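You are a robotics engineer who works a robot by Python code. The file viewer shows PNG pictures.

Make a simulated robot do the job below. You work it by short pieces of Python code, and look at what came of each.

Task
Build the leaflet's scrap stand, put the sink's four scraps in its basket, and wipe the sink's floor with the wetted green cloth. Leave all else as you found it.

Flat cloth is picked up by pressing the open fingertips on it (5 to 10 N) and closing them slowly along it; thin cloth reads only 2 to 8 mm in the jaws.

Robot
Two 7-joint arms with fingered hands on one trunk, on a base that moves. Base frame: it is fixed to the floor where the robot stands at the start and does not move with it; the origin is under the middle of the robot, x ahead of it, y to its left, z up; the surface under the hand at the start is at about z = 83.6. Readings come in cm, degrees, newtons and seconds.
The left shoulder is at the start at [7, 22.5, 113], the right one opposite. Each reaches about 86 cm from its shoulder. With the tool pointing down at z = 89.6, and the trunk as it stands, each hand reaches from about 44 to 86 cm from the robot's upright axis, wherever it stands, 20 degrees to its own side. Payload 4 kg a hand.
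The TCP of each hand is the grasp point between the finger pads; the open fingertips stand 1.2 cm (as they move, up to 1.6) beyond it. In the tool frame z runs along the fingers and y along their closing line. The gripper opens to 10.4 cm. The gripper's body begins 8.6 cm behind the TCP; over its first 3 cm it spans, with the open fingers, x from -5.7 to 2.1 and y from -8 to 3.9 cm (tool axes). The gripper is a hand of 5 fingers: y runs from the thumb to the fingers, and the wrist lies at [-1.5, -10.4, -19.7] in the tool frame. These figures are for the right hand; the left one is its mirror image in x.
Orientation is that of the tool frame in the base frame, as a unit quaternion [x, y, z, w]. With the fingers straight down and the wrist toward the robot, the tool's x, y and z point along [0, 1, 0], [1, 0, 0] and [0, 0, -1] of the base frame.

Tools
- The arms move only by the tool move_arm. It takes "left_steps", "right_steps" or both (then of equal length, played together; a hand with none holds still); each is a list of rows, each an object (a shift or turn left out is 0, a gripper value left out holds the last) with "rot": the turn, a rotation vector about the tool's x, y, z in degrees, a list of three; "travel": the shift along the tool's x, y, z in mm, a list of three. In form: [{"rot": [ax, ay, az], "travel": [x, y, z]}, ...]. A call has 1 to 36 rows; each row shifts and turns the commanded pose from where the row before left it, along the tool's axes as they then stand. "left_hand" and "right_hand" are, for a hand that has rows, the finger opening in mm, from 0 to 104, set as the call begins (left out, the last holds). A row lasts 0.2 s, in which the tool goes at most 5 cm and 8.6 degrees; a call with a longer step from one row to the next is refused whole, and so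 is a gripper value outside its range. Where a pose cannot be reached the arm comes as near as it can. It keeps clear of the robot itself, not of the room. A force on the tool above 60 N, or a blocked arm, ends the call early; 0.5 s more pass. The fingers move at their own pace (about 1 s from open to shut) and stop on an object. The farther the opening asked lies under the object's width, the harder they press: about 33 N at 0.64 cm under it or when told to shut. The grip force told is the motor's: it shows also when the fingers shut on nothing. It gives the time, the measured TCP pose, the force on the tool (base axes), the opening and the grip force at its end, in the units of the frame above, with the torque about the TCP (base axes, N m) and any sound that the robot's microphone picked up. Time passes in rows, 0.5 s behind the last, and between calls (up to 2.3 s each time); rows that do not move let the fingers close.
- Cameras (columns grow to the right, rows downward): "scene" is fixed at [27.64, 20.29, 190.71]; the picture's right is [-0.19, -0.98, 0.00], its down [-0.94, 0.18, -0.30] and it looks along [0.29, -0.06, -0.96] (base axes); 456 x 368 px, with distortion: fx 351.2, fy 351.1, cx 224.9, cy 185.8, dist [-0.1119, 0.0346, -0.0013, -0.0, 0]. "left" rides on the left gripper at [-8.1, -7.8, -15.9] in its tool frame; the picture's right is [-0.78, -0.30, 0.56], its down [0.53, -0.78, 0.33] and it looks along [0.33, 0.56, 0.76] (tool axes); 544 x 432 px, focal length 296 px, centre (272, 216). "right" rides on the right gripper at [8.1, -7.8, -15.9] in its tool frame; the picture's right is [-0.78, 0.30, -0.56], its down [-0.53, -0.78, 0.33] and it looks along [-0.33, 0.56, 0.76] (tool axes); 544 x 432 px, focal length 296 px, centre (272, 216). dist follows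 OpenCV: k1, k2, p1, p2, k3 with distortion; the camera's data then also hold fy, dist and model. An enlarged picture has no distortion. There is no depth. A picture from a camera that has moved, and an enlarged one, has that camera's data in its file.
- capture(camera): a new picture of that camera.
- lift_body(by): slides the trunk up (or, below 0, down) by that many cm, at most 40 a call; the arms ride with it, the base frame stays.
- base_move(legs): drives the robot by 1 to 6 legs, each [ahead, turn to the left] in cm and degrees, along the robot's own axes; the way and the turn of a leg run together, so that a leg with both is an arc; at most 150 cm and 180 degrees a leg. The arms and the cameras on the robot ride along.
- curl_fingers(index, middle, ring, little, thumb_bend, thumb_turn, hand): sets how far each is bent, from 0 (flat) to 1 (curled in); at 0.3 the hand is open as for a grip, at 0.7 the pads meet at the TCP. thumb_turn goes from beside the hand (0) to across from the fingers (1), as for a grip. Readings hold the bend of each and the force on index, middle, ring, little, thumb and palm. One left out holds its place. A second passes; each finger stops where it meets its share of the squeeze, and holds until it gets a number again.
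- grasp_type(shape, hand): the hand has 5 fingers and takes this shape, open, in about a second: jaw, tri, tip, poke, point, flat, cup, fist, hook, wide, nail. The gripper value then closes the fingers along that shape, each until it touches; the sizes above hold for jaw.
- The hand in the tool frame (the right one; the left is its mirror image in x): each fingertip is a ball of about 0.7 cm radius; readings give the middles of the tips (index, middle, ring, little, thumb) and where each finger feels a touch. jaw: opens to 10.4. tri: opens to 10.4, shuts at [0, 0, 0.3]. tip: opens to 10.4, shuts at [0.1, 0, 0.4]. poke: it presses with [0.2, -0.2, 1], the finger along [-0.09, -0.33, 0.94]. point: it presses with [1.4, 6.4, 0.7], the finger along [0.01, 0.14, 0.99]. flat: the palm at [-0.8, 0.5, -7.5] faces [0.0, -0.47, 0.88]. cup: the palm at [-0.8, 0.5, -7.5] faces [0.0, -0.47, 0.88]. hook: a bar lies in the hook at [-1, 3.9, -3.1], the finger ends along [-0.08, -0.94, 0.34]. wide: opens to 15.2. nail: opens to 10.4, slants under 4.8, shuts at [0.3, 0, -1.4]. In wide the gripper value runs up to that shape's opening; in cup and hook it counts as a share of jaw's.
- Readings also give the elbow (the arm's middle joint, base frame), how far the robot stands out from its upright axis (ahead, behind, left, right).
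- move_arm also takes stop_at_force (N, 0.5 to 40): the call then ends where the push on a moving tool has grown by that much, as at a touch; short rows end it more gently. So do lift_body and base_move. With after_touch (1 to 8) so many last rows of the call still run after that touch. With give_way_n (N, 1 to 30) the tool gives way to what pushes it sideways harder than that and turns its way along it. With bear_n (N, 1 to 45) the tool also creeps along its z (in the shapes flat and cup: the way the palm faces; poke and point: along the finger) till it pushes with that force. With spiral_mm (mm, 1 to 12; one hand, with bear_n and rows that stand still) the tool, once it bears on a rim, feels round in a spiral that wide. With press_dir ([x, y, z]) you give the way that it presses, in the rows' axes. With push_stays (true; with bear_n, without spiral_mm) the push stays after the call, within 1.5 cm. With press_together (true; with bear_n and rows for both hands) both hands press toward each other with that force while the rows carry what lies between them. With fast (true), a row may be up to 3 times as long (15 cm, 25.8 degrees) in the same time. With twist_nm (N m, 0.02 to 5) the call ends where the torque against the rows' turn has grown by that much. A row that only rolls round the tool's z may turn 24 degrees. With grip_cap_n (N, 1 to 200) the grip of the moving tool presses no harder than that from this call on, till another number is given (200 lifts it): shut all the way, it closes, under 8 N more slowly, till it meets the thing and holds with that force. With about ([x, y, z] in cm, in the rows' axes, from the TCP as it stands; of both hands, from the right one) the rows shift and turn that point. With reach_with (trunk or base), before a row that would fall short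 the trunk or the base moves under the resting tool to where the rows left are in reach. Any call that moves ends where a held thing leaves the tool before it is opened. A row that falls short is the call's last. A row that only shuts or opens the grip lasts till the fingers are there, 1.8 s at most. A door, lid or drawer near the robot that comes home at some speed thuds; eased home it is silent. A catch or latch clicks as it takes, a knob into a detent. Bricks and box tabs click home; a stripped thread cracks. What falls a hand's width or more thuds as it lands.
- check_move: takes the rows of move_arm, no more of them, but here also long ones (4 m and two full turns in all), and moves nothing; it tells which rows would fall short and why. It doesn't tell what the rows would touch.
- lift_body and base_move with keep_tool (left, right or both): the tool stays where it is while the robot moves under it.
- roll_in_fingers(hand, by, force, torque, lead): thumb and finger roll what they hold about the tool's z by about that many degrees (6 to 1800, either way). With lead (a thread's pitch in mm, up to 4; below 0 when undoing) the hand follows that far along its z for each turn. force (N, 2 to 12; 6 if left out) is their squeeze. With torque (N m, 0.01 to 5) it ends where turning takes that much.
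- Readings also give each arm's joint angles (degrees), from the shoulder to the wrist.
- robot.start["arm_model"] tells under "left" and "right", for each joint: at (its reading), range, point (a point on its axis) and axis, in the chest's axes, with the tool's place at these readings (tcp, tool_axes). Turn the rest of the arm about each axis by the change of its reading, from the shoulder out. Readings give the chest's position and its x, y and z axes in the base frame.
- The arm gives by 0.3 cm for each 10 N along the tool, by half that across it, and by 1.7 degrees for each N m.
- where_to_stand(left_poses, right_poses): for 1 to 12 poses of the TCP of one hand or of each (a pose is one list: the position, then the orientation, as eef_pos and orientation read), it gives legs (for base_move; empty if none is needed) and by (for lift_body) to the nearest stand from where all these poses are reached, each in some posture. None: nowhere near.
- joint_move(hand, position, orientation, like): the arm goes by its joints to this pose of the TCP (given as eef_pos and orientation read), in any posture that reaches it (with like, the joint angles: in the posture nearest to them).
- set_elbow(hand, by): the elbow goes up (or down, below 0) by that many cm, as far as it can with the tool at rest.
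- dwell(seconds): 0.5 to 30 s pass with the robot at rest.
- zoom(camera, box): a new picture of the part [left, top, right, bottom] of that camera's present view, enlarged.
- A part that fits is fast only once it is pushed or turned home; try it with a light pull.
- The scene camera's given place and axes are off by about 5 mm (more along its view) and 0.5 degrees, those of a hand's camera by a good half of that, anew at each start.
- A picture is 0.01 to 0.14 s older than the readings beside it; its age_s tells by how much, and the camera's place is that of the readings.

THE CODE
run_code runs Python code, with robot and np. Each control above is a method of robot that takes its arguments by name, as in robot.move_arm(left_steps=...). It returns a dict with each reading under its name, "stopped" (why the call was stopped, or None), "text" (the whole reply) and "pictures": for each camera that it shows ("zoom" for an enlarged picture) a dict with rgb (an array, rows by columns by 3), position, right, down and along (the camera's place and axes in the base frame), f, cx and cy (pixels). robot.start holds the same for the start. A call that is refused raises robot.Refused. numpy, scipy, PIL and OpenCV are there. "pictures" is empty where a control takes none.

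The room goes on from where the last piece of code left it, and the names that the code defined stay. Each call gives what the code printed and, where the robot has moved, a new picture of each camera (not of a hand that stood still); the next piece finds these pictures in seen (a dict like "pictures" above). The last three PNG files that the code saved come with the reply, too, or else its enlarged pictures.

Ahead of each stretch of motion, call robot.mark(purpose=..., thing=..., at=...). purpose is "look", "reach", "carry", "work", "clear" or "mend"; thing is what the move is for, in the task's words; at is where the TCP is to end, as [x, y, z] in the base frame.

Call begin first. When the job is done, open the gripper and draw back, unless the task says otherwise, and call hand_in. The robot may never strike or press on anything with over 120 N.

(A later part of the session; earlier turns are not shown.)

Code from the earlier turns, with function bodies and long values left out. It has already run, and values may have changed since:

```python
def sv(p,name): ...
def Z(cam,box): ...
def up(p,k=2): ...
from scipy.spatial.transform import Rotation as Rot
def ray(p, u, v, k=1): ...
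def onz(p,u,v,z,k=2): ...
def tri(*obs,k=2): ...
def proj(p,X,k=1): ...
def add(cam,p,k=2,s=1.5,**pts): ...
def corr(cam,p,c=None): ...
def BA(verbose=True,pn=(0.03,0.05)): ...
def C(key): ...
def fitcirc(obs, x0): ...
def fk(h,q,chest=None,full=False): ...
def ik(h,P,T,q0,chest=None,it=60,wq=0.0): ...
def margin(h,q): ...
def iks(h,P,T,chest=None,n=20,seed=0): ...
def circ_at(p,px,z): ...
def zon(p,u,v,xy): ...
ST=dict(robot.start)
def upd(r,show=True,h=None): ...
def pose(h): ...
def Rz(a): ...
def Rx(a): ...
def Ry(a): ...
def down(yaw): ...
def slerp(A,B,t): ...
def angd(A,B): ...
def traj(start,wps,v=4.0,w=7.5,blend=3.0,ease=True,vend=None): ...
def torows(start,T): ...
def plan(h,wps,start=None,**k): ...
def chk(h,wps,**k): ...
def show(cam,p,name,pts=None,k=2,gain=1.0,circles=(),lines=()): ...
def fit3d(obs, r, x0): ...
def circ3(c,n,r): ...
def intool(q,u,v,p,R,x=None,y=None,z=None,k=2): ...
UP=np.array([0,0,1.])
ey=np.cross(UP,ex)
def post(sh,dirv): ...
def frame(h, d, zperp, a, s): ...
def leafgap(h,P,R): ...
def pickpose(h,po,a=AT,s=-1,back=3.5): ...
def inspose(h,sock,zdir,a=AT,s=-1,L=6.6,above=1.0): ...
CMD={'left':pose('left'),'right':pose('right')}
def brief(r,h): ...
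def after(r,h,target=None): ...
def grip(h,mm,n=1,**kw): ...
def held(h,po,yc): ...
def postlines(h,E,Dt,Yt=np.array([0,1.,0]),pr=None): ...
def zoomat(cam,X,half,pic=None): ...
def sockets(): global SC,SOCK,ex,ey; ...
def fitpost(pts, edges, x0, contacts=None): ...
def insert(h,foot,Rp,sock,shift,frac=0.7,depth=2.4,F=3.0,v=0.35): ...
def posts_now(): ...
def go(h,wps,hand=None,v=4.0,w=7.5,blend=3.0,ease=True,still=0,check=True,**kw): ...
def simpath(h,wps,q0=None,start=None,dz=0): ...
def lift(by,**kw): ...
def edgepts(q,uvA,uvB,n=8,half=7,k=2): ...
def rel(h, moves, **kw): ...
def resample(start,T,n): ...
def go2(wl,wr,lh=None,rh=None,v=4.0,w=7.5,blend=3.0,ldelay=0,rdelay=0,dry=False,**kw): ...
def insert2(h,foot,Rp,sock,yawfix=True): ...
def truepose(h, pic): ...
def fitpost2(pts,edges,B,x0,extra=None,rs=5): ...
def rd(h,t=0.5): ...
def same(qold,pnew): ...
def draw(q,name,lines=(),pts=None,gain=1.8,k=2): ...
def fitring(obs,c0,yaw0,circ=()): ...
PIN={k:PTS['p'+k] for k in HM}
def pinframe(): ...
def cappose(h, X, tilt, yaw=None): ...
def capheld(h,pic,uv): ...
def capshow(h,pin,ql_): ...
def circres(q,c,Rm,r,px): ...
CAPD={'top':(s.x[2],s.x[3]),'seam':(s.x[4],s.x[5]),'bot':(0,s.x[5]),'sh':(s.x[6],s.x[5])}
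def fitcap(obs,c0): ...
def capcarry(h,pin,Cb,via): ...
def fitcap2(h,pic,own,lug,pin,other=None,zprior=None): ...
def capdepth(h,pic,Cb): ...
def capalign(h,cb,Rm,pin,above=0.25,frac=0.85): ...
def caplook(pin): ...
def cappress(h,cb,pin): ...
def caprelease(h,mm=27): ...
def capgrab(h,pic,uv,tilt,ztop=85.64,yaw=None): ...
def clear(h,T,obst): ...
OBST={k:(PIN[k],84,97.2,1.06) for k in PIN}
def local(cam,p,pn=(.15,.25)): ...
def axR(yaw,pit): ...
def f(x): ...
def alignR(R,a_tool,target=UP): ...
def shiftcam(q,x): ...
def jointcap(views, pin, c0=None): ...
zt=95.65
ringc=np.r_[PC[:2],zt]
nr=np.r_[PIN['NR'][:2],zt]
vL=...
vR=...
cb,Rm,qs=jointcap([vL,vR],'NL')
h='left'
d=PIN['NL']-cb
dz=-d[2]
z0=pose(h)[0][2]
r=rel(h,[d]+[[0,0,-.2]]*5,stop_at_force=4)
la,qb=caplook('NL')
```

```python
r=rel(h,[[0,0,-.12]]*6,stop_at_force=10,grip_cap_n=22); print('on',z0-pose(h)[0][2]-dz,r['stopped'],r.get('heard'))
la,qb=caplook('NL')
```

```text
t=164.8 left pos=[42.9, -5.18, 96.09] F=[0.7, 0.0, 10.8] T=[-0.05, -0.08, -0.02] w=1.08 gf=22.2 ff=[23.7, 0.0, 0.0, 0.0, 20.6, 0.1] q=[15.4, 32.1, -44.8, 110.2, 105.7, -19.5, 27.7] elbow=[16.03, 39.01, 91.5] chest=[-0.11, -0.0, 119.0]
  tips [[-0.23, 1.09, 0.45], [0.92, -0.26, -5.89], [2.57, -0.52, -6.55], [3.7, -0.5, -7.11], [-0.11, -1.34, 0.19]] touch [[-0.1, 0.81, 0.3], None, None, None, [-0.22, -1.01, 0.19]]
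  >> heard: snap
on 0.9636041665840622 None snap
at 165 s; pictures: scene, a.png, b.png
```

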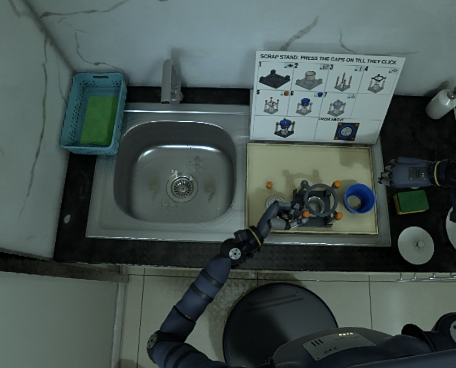

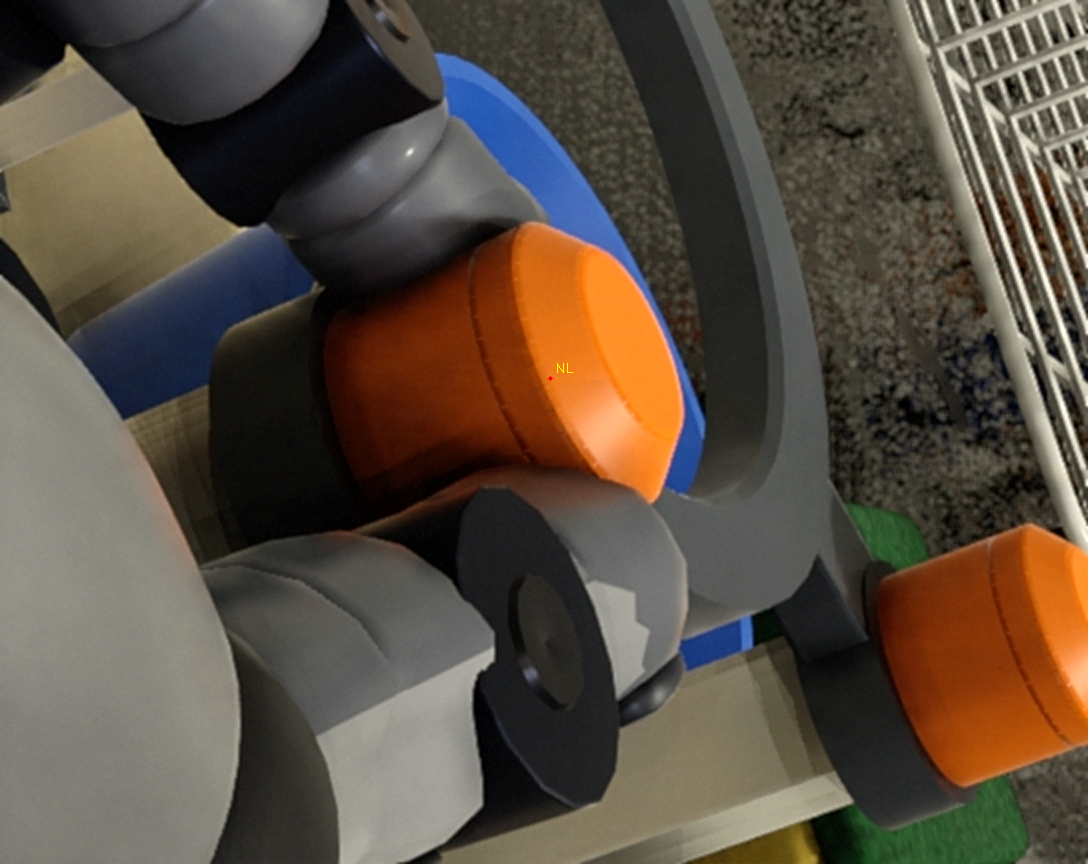

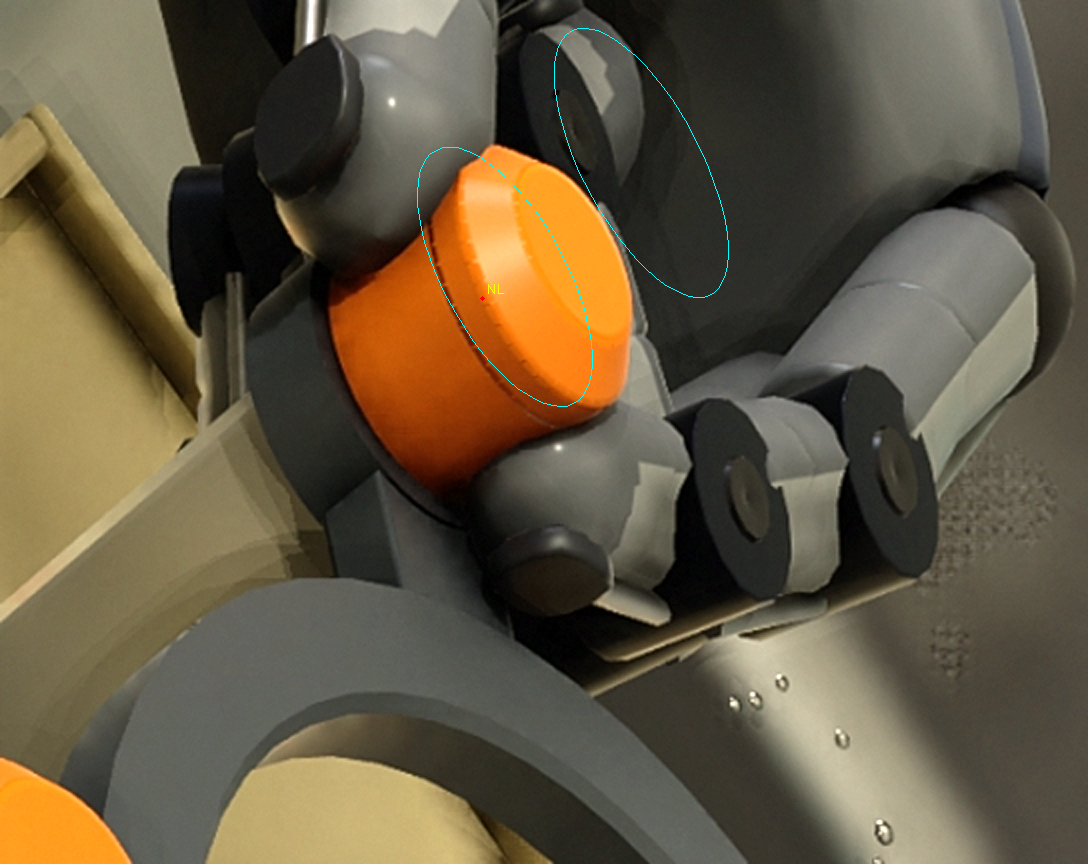

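```python
X1=np.array([56.18,0.37,85.64])
def cappose2(X,yaw,tilt):
    R=down(yaw); R=Rot.from_rotvec(-np.radians(tilt)*(-R[:,1])).as_matrix()@R
    return np.r_[X[:2],X[2]-0.6]-R@np.array([0,0,0.35]),R
print(cappose2(X1,-103.1,12),cappose('left',X1,12))
p0,R0=pose('left')
for yaw,tilt in [(-15,0),(-30,0),(-45,0),(-45,8),(-60,0),(-60,10),(-80,10),(-103,12)]:
    Pg,Rg=cappose2(X1,yaw,tilt); Pt=Pg-np.r_[X1[:2],84.1]+PIN['FL']+[0,0,.5]
    w=[(p0+[0,0,1]+2.5*ey,R0),(np.array([51,4,98.]),slerp(R0,Rg,.7)),(Pg+[0,0,5],Rg),(Pg,Rg)]
    print('yaw',yaw,tilt,'turn',round(angd(R0,Rg)))
    Q=simpath('left',w); simpath('left',[(Pg+[0,0,13],Rg),(Pt+[0,0,1],Rg),(Pt-[0,0,1.3],Rg)],q0=Q[-1],start=(Pg,Rg))
    clear('left',traj((p0,R0),w,v=1,w=3)[3:],OBST)
```

```text
(array([56.11,  0.39, 85.38]), array([[ 0.95, -0.23,  0.2 ],
       [-0.22, -0.97, -0.05],
       [ 0.21,  0.  , -0.98]])) (array([56.11,  0.39, 85.38]), array([[ 0.95, -0.23,  0.2 ],
       [-0.22, -0.97, -0.05],
       [ 0.21,  0.  , -0.98]]))
yaw -15 0 turn 96
min [ 15.  23. -80.  96.  33. -76.  27.] max [ 66.  47. -43. 116. 107. -20.  65.] end [ 63.  23. -80.  96.  33. -72.  61.] maxerr 0.01
min [ 64.  11. -79.  97.  34. -91.  59.] max [ 75.  23. -73. 102.  45. -73.  68.] end [ 74.  11. -76. 101.  41. -90.  68.] maxerr 0.01
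{'knob': (np.float64(2.4), 'then'), 'FL': (np.float64(4.1), 'cam'), 'NL': (np.float64(2.9), 'cam'), 'ring': (np.float64(3.6), 'cam'), 'NR': (np.float64(8.5), 'cam')}
yaw -30 0 turn 98
min [ 15.  25. -77.  95.  41. -67.  27.] max [ 65.  46. -43. 113. 107. -21.  49.] end [ 62.  25. -77.  95.  41. -63.  42.] maxerr 0.01
min [ 63.  14. -77.  96.  42. -82.  42.] max [ 74.  26. -71. 102.  52. -64.  52.] end [ 73.  14. -75. 102.  46. -81.  52.] maxerr 0.01
{'knob': (np.float64(2.7), 'then'), 'FL': (np.float64(5.7), 'palm'), 'NL': (np.float64(2.9), 'cam'), 'ring': (np.float64(4.6), 'cam')}
yaw -45 0 turn 101
min [ 15.  26. -73.  92.  52. -63.  20.] max [ 63.  43. -42. 111. 107. -21.  33.] end [ 60.  26. -73.  92.  52. -58.  20.] maxerr 0.01
min [ 61.  16. -73.  93.  52. -75.  20.] max [ 73.  27. -68. 100.  61. -59.  34.] end [ 71.  16. -72. 100.  54. -74.  34.] maxerr 0.01
{'knob': (np.float64(3.1), 'pipL'), 'FL': (np.float64(5.5), 'mcpI'), 'NL': (np.float64(4.4), 'cam'), 'ring': (np.float64(5.8), 'pipM')}
yaw -45 8 turn 109
min [ 15.  25. -77.  95.  42. -66.  25.] max [ 65.  44. -42. 111. 107. -21.  36.] end [ 61.  25. -77.  95.  42. -61.  25.] maxerr 0.01
min [ 62.  14. -76.  96.  43. -80.  24.] max [ 74.  25. -71. 102.  53. -62.  35.] end [ 73.  14. -75. 102.  47. -78.  35.] maxerr 0.01
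{'knob': (np.float64(2.5), 'then'), 'FL': (np.float64(4.5), 'palm'), 'NL': (np.float64(2.2), 'cam'), 'ring': (np.float64(4.8), 'cam')}
yaw -60 0 turn 106
min [ 15.  25. -68.  87.  64. -63.  -5.] max [ 62.  40. -42. 111. 108. -21.  27.] end [ 58.  25. -68.  87.  64. -58.  -5.] maxerr 0.01
min [ 59.  17. -68.  88.  63. -72.  -4.] max [ 71.  26. -64.  96.  70. -59.  13.] end [ 69.  17. -68.  96.  63. -71.  13.] maxerr 0.01
{'knob': (np.float64(3.1), 'pipL'), 'FL': (np.float64(4.6), 'mcpI'), 'NL': (np.float64(5.4), 'pipM'), 'ring': (np.float64(5.7), 'pipM')}
yaw -60 10 turn 115
min [ 15.  26. -73.  94.  51. -62.   2.] max [ 63.  41. -42. 111. 108. -21.  27.] end [ 59.  26. -73.  94.  51. -57.   2.] maxerr 0.01
min [ 60.  16. -72.  94.  52. -75.   2.] max [ 72.  26. -67. 101.  60. -59.  16.] end [ 70.  16. -71. 101.  53. -73.  16.] maxerr 0.01
{'knob': (np.float64(3.0), 'then'), 'FL': (np.float64(3.3), 'mcpI'), 'NL': (np.float64(4.6), 'cam'), 'ring': (np.float64(5.7), 'pipI')}
yaw -80 10 turn 122
min [ 15.  24. -65.  87.  68. -66. -31.] max [ 60.  37. -40. 111. 109. -21.  27.] end [ 56.  24. -65.  87.  68. -60. -31.] maxerr 0.01
min [ 57.  16. -65.  88.  66. -73. -30.] max [ 69.  25. -61.  96.  73. -61. -12.] end [ 67.  16. -65.  96.  66. -71. -12.] maxerr 0.01
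{'NL': (np.float64(5.3), 'pipM'), 'knob': (np.float64(3.0), 'pipL'), 'FL': (np.float64(2.6), 'mcpI'), 'ring': (np.float64(5.2), 'mcpI')}
yaw -103 12 turn 134
min [ 15.  20. -58.  78.  80. -77. -64.] max [ 58.  34. -37. 111. 113. -21.  27.] end [ 55.  20. -58.  78.  80. -70. -64.] maxerr 0.01
min [ 55.  13. -59.  79.  78. -80. -63.] max [ 66.  21. -54.  89.  84. -71. -43.] end [ 64.  13. -59.  88.  78. -76. -43.] maxerr 0.01
{'NL': (np.float64(5.2), 'pipM'), 'knob': (np.float64(3.0), 'pipL'), 'FL': (np.float64(2.8), 'mcpI'), 'ring': (np.float64(4.8), 'mcpI')}
at 165 s; pictures: none, as the robot has not moved
```

```python
h='left'; robot.mark(purpose='clear',thing='cap',at=list(pose(h)[0]+[0,0,1]+2.5*ey))
r=rel(h,[[0,0,.4]]); r=grip(h,32); CMD[h]=pose(h); p0,R0=pose(h)
Pg,Rg=cappose2(X1,-45,0)
robot.mark(purpose='reach',thing='cap',at=list(Pg))
r=go(h,[(p0+[0,0,1.2]+3*ey,R0),(np.array([51,4,98.]),slerp(R0,Rg,.7)),(Pg+[0,0,6],Rg),(Pg+[0,0,2.4],Rg)],v=3.5,blend=2.5)
l16=Z('left',[224,215,354,325]); show('left',l16,'a.png',{'cap':X1},gain=1.8)
```

```text
t=165.4 left pos=[43.02, -5.28, 96.2] F=[0.3, -0.9, 5.1] T=[-0.03, -0.04, 0.0] w=1.08 gf=22.5 ff=[21.8, 0.0, 0.0, 0.0, 20.7, 0.1] q=[16.5, 33.0, -46.1, 110.7, 105.6, -18.4, 28.7] elbow=[16.49, 39.32, 91.79] chest=[0.09, -0.03, 119.01]
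  tips [[-0.1, 1.13, 0.45], [0.92, -0.26, -5.89], [2.57, -0.52, -6.55], [3.7, -0.5, -7.11], [-0.11, -1.34, 0.19]] touch [[-0.12, 0.75, 0.31], None, None, None, [-0.11, -0.86, 0.2]]
t=167.8 left pos=[42.99, -5.14, 96.22] F=[-0.39, 0.68, 0.66] T=[-0.01, -0.01, 0.0] w=2.92 gf=0.0 ff=[1.8, 0.1, 0.1, 0.0, 0.0, 0.0] q=[16.6, 33.1, -46.1, 110.8, 105.5, -18.3, 28.9] elbow=[16.56, 39.45, 92.25] chest=[0.11, -0.01, 119.02]
  tips [[0.11, 2.21, 0.4], [0.77, -0.44, -4.87], [2.52, -0.61, -5.8], [3.61, -0.8, -6.12], [-0.03, -2.43, 0.35]] touch [[0.42, 2.3, 1.15], None, None, None, None]
t=171.7 left pos=[55.89, 0.18, 87.52] F=[-0.8, 0.3, 0.0] T=[-0.01, -0.01, -0.01] w=3.15 gf=0.1 ff=[0.1, 0.0, 0.0, 0.0, 0.0, 0.0] q=[61.8, 26.2, -72.5, 94.7, 52.8, -60.9, 20.9] elbow=[34.03, 35.43, 105.07] chest=[0.05, -0.02, 118.83]
  err [-0.29 -0.19 -0.27] 0.16 rows 17
at 172 s; pictures: scene, left, a.png
```

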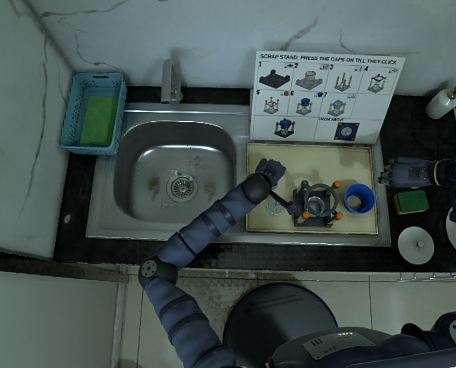

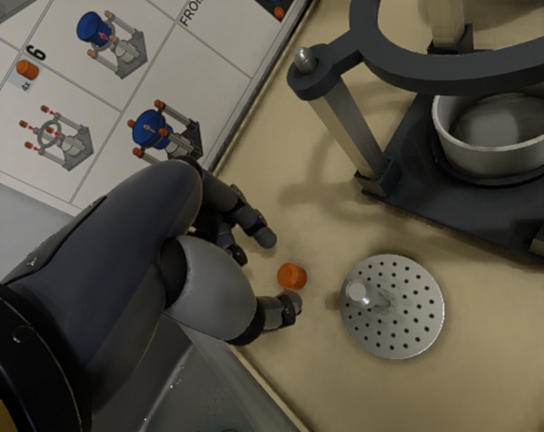

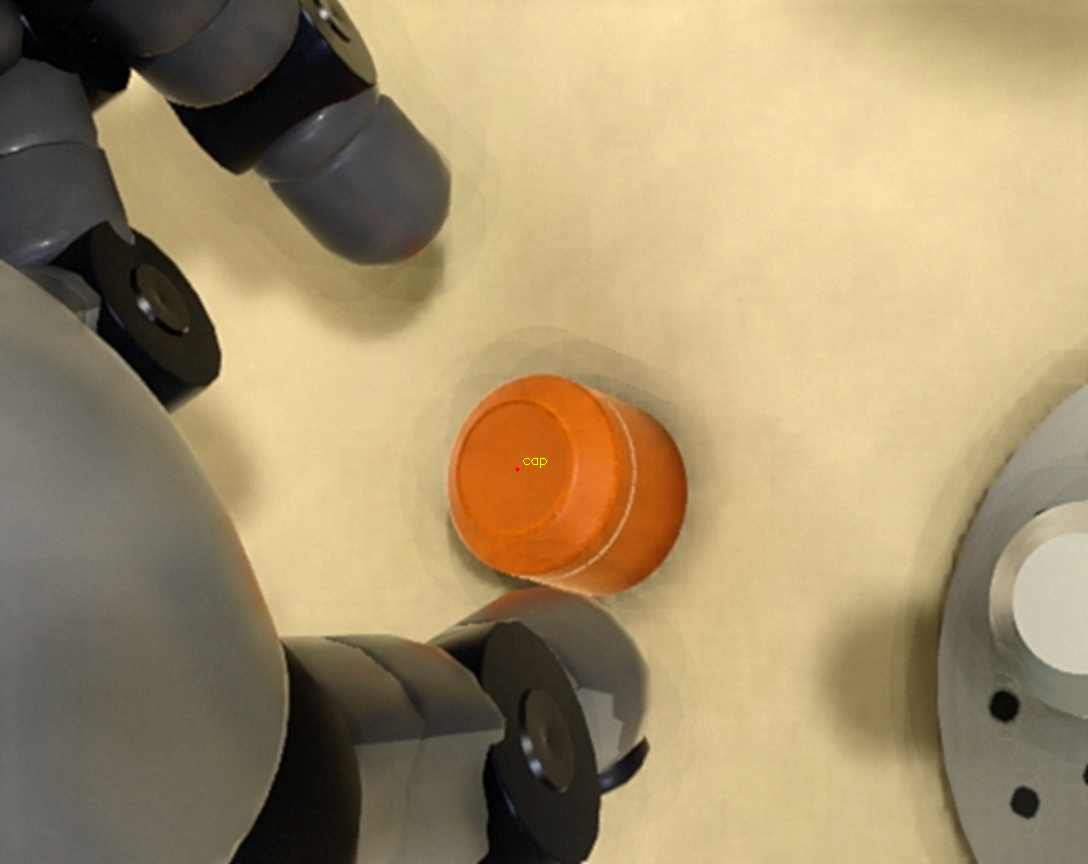

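```python
lSTR=Z('left',[325,245,465,370]); show('left',lSTR,'b.png',{},gain=1.5)
Xc=onz(corr('left',l16),515,467,85.64); print(Xc)
Pg,Rg=cappose2(Xc,-45,0); CMD[h]=pose(h)
r=go(h,[(Pg+[0,0,1.2],Rg),(Pg+[0,0,.05],Rg)],v=0.7,blend=.4,stop_at_force=2.5)
l17=Z('left',[234,225,344,315]); show('left',l17,'a.png',{'cap':Xc},gain=1.8)
```

```text
[56.21  0.36 85.64]
t=173.0 left pos=[56.38, 0.43, 85.37] F=[0.6, 0.5, -0.5] T=[0.0, -0.02, -0.05] w=3.15 gf=0.2 ff=[0.0, 0.0, 0.0, 0.1, 0.0, 0.0] q=[60.0, 26.2, -73.0, 92.7, 51.9, -58.4, 19.5] elbow=[33.69, 35.51, 104.45] chest=[0.04, -0.01, 118.83]
  err [ 0.17  0.07 -0.07] 0.03 rows 5
at 173 s; pictures: scene, left, b.png, a.png
```

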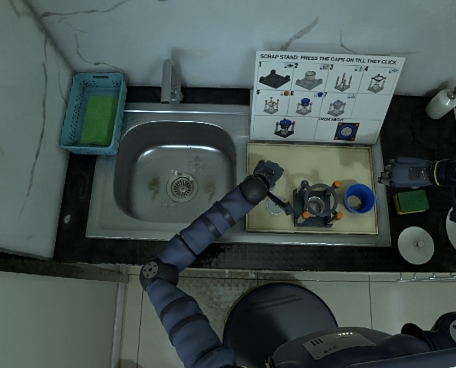

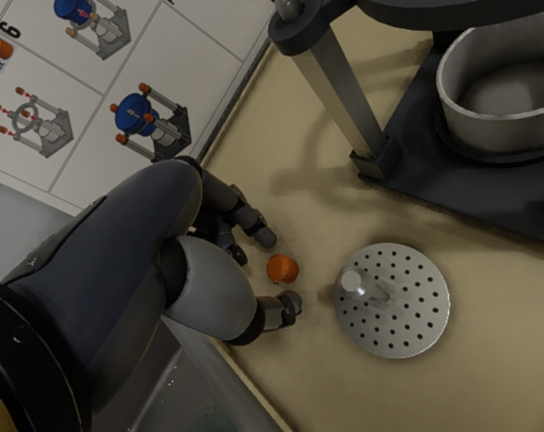

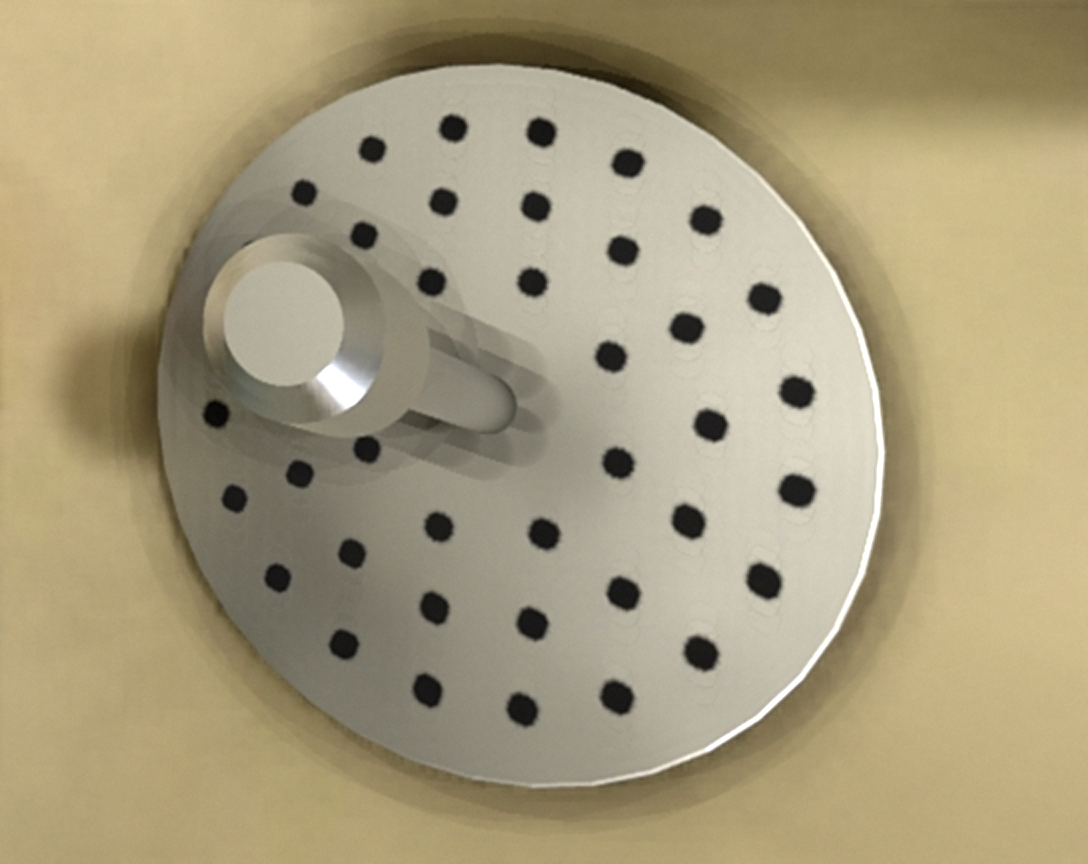

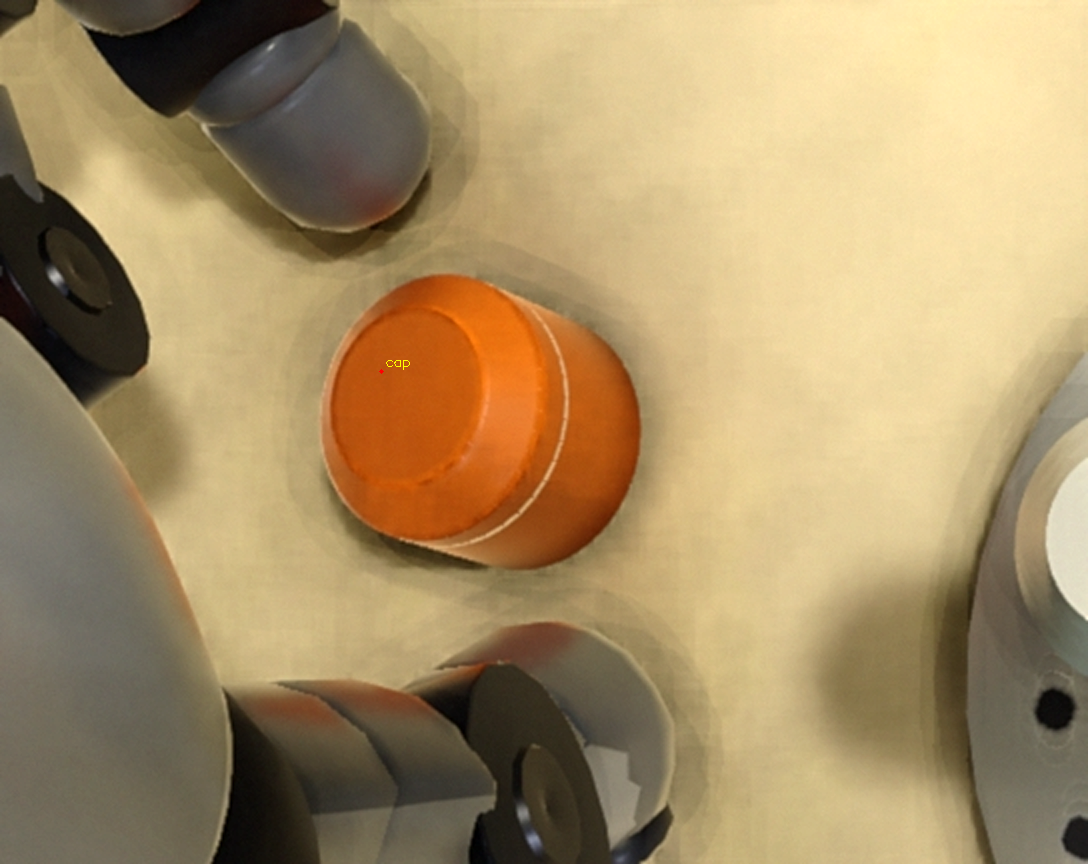

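```python
q=corr('left',l17); p,R=pose('left')
print('top in tool',R.T@(onz(q,409,396,85.64)-p))
cb,Rm=fitcap([(q,{'top':[(331,410),(420,307),(488,390),(400,486)],'seam':[(568,395),(540,490),(460,545),(535,313)],'bot':[(640,430),(600,535),(605,343)]},2)],np.r_[Xc[:2],84.1])
print('mid in tool',R.T@(cb+.95*Rm[:,2]-p), ST['left_fingertips'])
```

```text
top in tool [-0.31 -0.34 -0.27]
cap bottom [56.01  0.48 83.97] tilt [ 1.2 -0.1] sd [0.06 0.02 0.11 0.71 0.75] res [-0.7  0.7 -0.4  0.9 -0.1 -0.3  0.2  0.5 -0.  -0.2 -0.4]
mid in tool [-0.24 -0.28  0.45] [[-0.08, 2.45, 0.45], [0.78, -0.42, -4.7], [2.47, -0.63, -5.49], [3.61, -0.8, -6.12], [-0.03, -2.43, 0.35]]
at 173 s; pictures: none, as the robot has not moved
```

```python
r=rel(h,[CMD[h][1]@np.array([-.24,-.2,0.03])])
l17=Z('left',[234,225,344,315]); show('left',l17,'a.png',{'cap':Xc,'tcp':pose(h)[0]+pose(h)[1]@np.array([-.05,0,-.2])},gain=1.8)
```

```text
t=173.7 left pos=[55.98, 0.48, 85.51] F=[-0.2, 1.0, 0.4] T=[0.02, 0.0, -0.02] w=3.15 gf=0.0 ff=[0.1, 0.0, 0.0, 0.0, 0.0, 0.0] q=[59.8, 26.3, -73.0, 93.4, 51.3, -58.6, 20.2] elbow=[33.78, 35.55, 103.81] chest=[0.03, -0.01, 118.83]
at 174 s; pictures: scene, left, a.png
```

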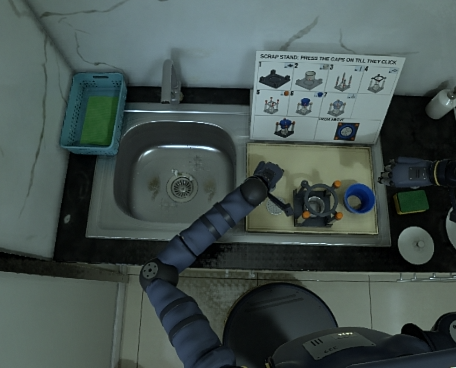

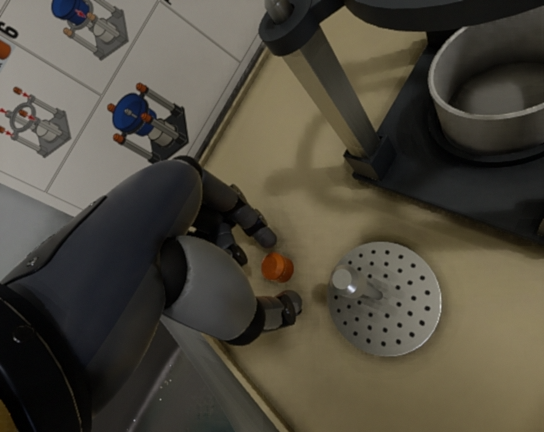

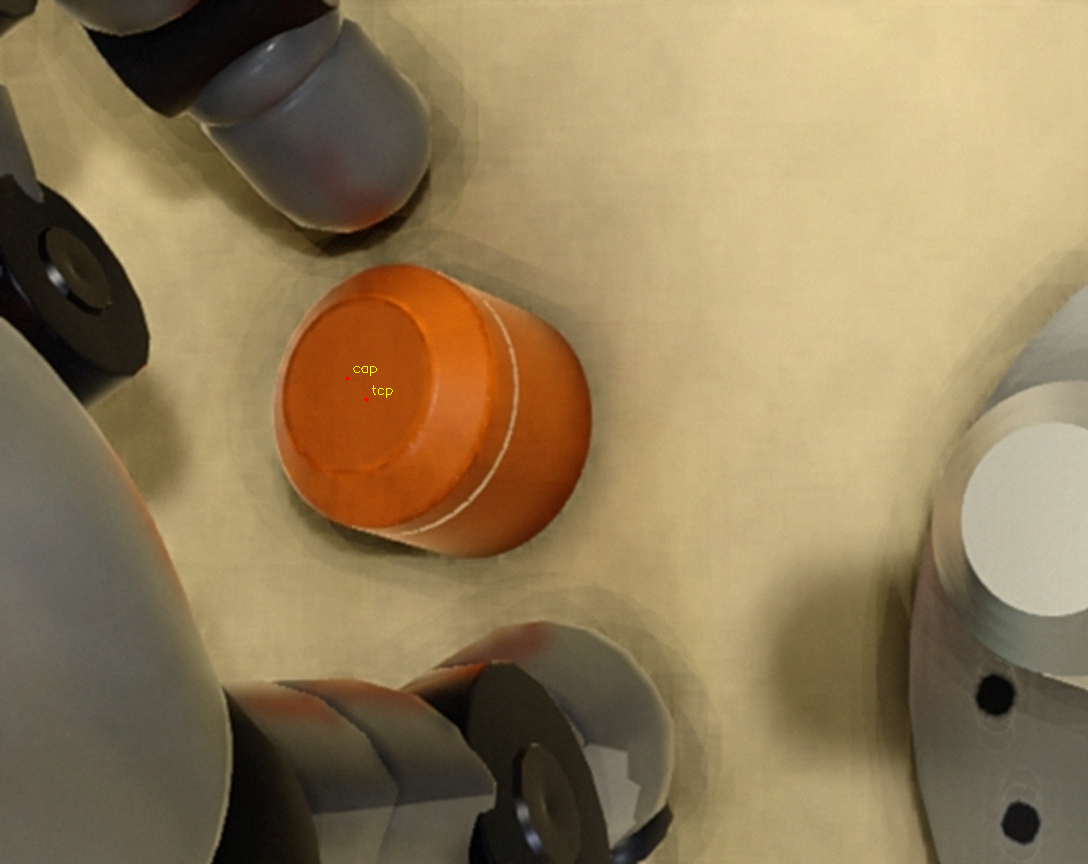

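```python
r=grip(h,0,n=4,grip_cap_n=18)
l18=Z('left',[234,225,344,315]); show('left',l18,'a.png',{},gain=1.8)
```

```text
t=175.0 left pos=[55.98, 0.49, 85.5] F=[-0.14, -0.08, 0.4] T=[0.03, -0.02, -0.03] w=1.31 gf=8.0 ff=[12.9, 0.0, 0.0, 0.0, 13.5, 0.0] q=[59.8, 26.3, -73.0, 93.4, 51.3, -58.6, 20.2] elbow=[33.78, 35.55, 103.81] chest=[0.04, -0.02, 118.83]
  tips [[-0.2, 1.2, 0.38], [0.82, -0.43, -5.07], [2.48, -0.76, -5.87], [3.56, -0.81, -6.36], [0.04, -1.22, 0.19]] touch [[-0.05, 0.89, 0.3], None, None, None, [0.12, -0.7, 0.13]]
at 175 s; pictures: scene, left, a.png
```

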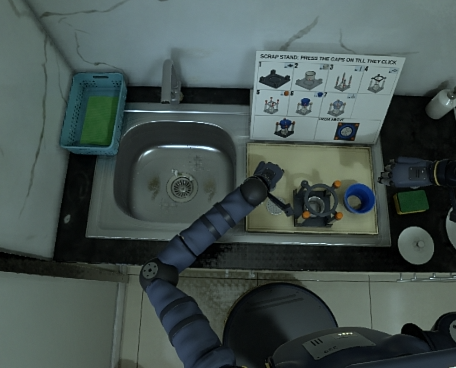

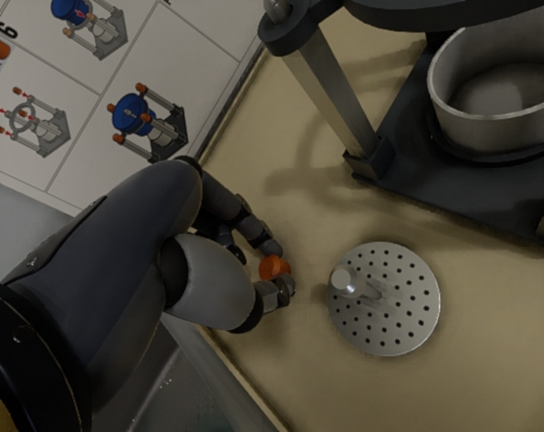

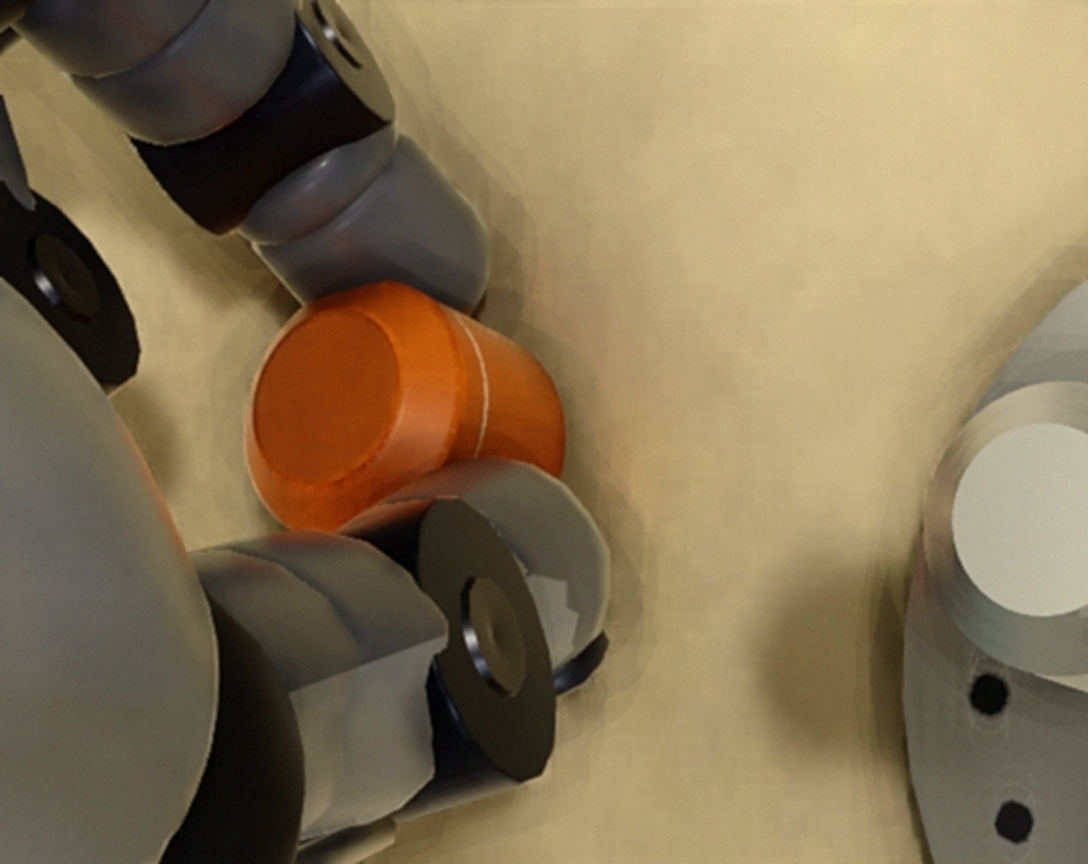

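```python
q=corr('left',l18); p,R=pose('left')
cb,Rm=fitcap([(q,{'top':[(253,410),(340,305),(399,385),(320,481)],'seam':[(487,400),(478,455),(458,315)],'bot':[(566,430),(540,362)]},2)],np.r_[p[:2],84.1])
Cb=R.T@(cb-p); Ca=R.T@Rm[:,2]; print(Cb,Ca)
Cb=np.array([Cb[0]*.8,Cb[1]*.8,1.3])
r=capcarry('left','FL',Cb,np.array([-.3,-.5]))
la,qb=caplook('FL')
```

```text
cap bottom [56.03  0.65 84.34] tilt [5.08 4.11] sd [0.1  0.03 0.13 1.   1.09] res [ 0.1  0.2  1.5  0.9 -0.3 -2.   0.4  0.5 -0.2]
[ 0.15 -0.08  1.16] [-0.01  0.11 -0.99]
t=177.1 left pos=[51.94, -7.87, 98.05] F=[-0.4, -0.8, -0.7] T=[-0.01, -0.02, 0.02] w=1.45 gf=8.2 ff=[6.3, 0.0, 0.0, 0.0, 6.3, 0.0] q=[72.5, 15.7, -71.2, 99.5, 54.7, -75.0, 33.7] elbow=[37.99, 29.59, 109.64] chest=[0.03, -0.08, 118.96]
  tips [[-0.08, 1.31, 0.34], [0.81, -0.21, -5.92], [2.57, -0.36, -6.58], [3.72, -0.56, -6.93], [-0.14, -1.3, 0.22]] touch [[0.11, 0.85, 0.29], None, None, None, [0.12, -0.74, 0.15]]
  err [ 0.19 -0.19 -0.2 ] 0.0 rows 8
at 177 s; pictures: scene, left, a.png, b.png
```

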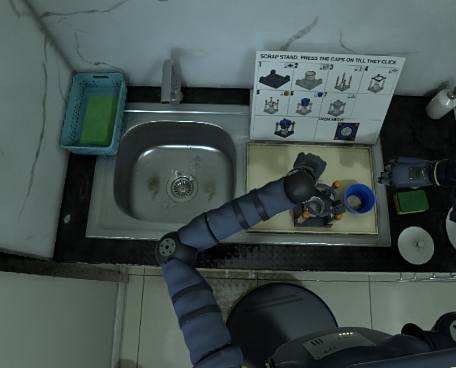

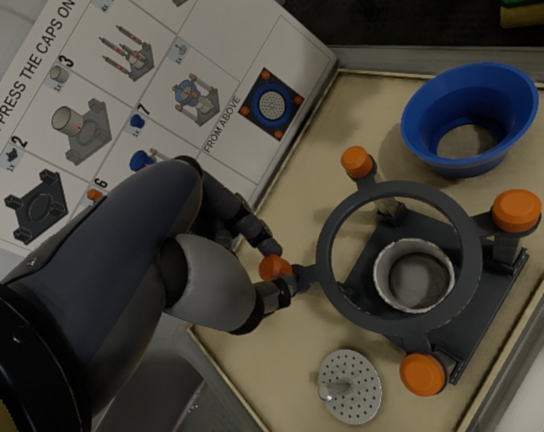

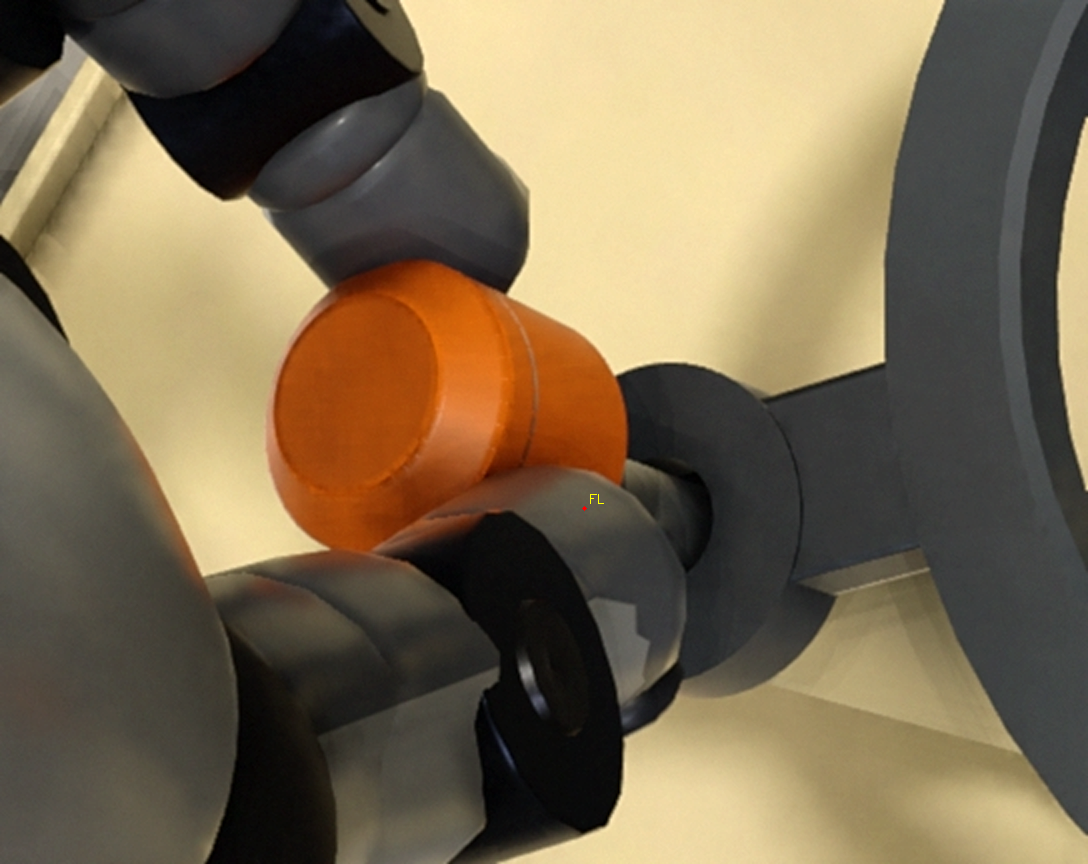

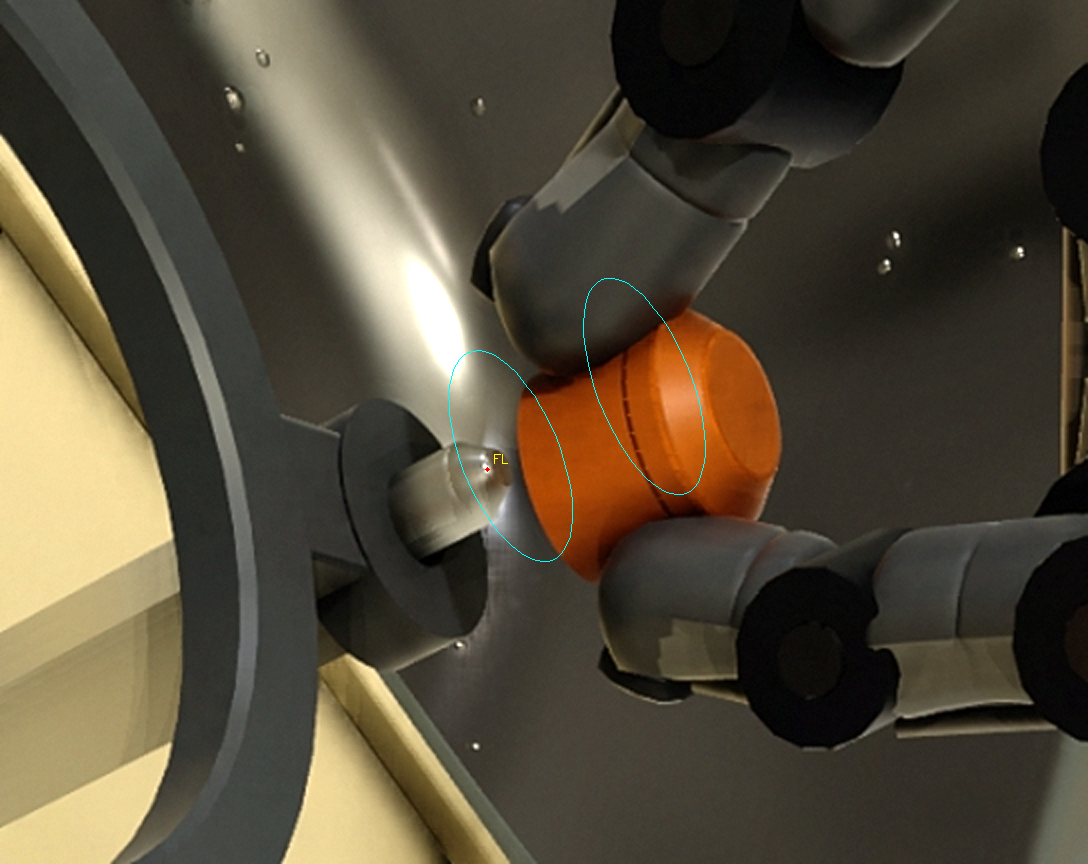

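```python
fl=np.r_[PIN['FL'][:2],zt]
vL=(corr('left',la),(.2,.35),{'top':[(275,405),(372,292),(439,380),(350,489),(415,450),(305,335)],'seam':[(537,390),(525,460),(500,296)],'bot':[(627,430),(595,348)]},
 [(fl,1.06,[(625,372),(670,363),(760,397),(802,500),(790,585),(690,677)],3),(ringc,4.75,[(945,0),(886,260),(920,548),(1020,745)],6)],[])
vR=(qb,(.08,.15),{'top':[(706,370),(725,330),(780,440),(765,477),(725,440)],'seam':[(624,360),(635,440),(670,515)],'bot':[(517,420),(535,505),(590,580)]},
 [(fl,1.06,[(342,440),(380,399),(352,530),(410,615),(460,635),(487,590)],3),(ringc,4.75,[(100,40),(200,210),(275,415),(315,600),(305,790)],6)],[(PIN['FL'],(505,468),3)])
cb,Rm,qs=jointcap([vL,vR],'FL')
for q,n in zip(qs,('a.png','b.png')): draw(q,n,lines=[circ3(cb+hh*Rm[:,2],Rm[:,2],rr) for hh,rr in CAPD.values()]+[circ3(fl,UP,1.06),circ3(fl,UP,.38),circ3(fl+[0,0,.55],UP,.38),circ3(ringc,UP,4.75)],pts={'pin':PIN['FL'],'cb':cb})
qLfl=qs[0]; lBK=Z('left',[384,50,544,190]); lRG=Z('left',[300,135,544,405]); show('left',lBK,'c.png',{},gain=1.8)
```

```text
offset to pin [-0.31  0.06 -0.66] tilt [2.85 3.56] sd [0.03 0.02 0.02 0.74 0.76] cams [-0.05  0.06 -0.18  0.11 -0.1   0.03 -0.01 -0.04  0.05  0.06 -0.09  0.06] 
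res [-0.8  0.3  1.   1.4  0.2  0.9 -0.4 -1.2  0.1 -0.   0.5  0.5  0.7 -0.3  0.2 -0.6  1.  -0.3 -0.  -0.4  0.5 -0.3  0.3 -0.9  0.3 -0.3  0.1  1.   0.4
 -0.9  1.   1.8 -0.8 -0.1 -0.2 -1.2 -0.7 -0.9  0.1  1.7 -1.6 -0.2  0.2  0.4  0.9  0.5  1.1  0.3  0.4 -4.1  2.5 -0.1 -0.5  0.6  0.4 -0.6  0.4  0.4
  0.4]
at 177 s; pictures: a.png, b.png, c.png
```

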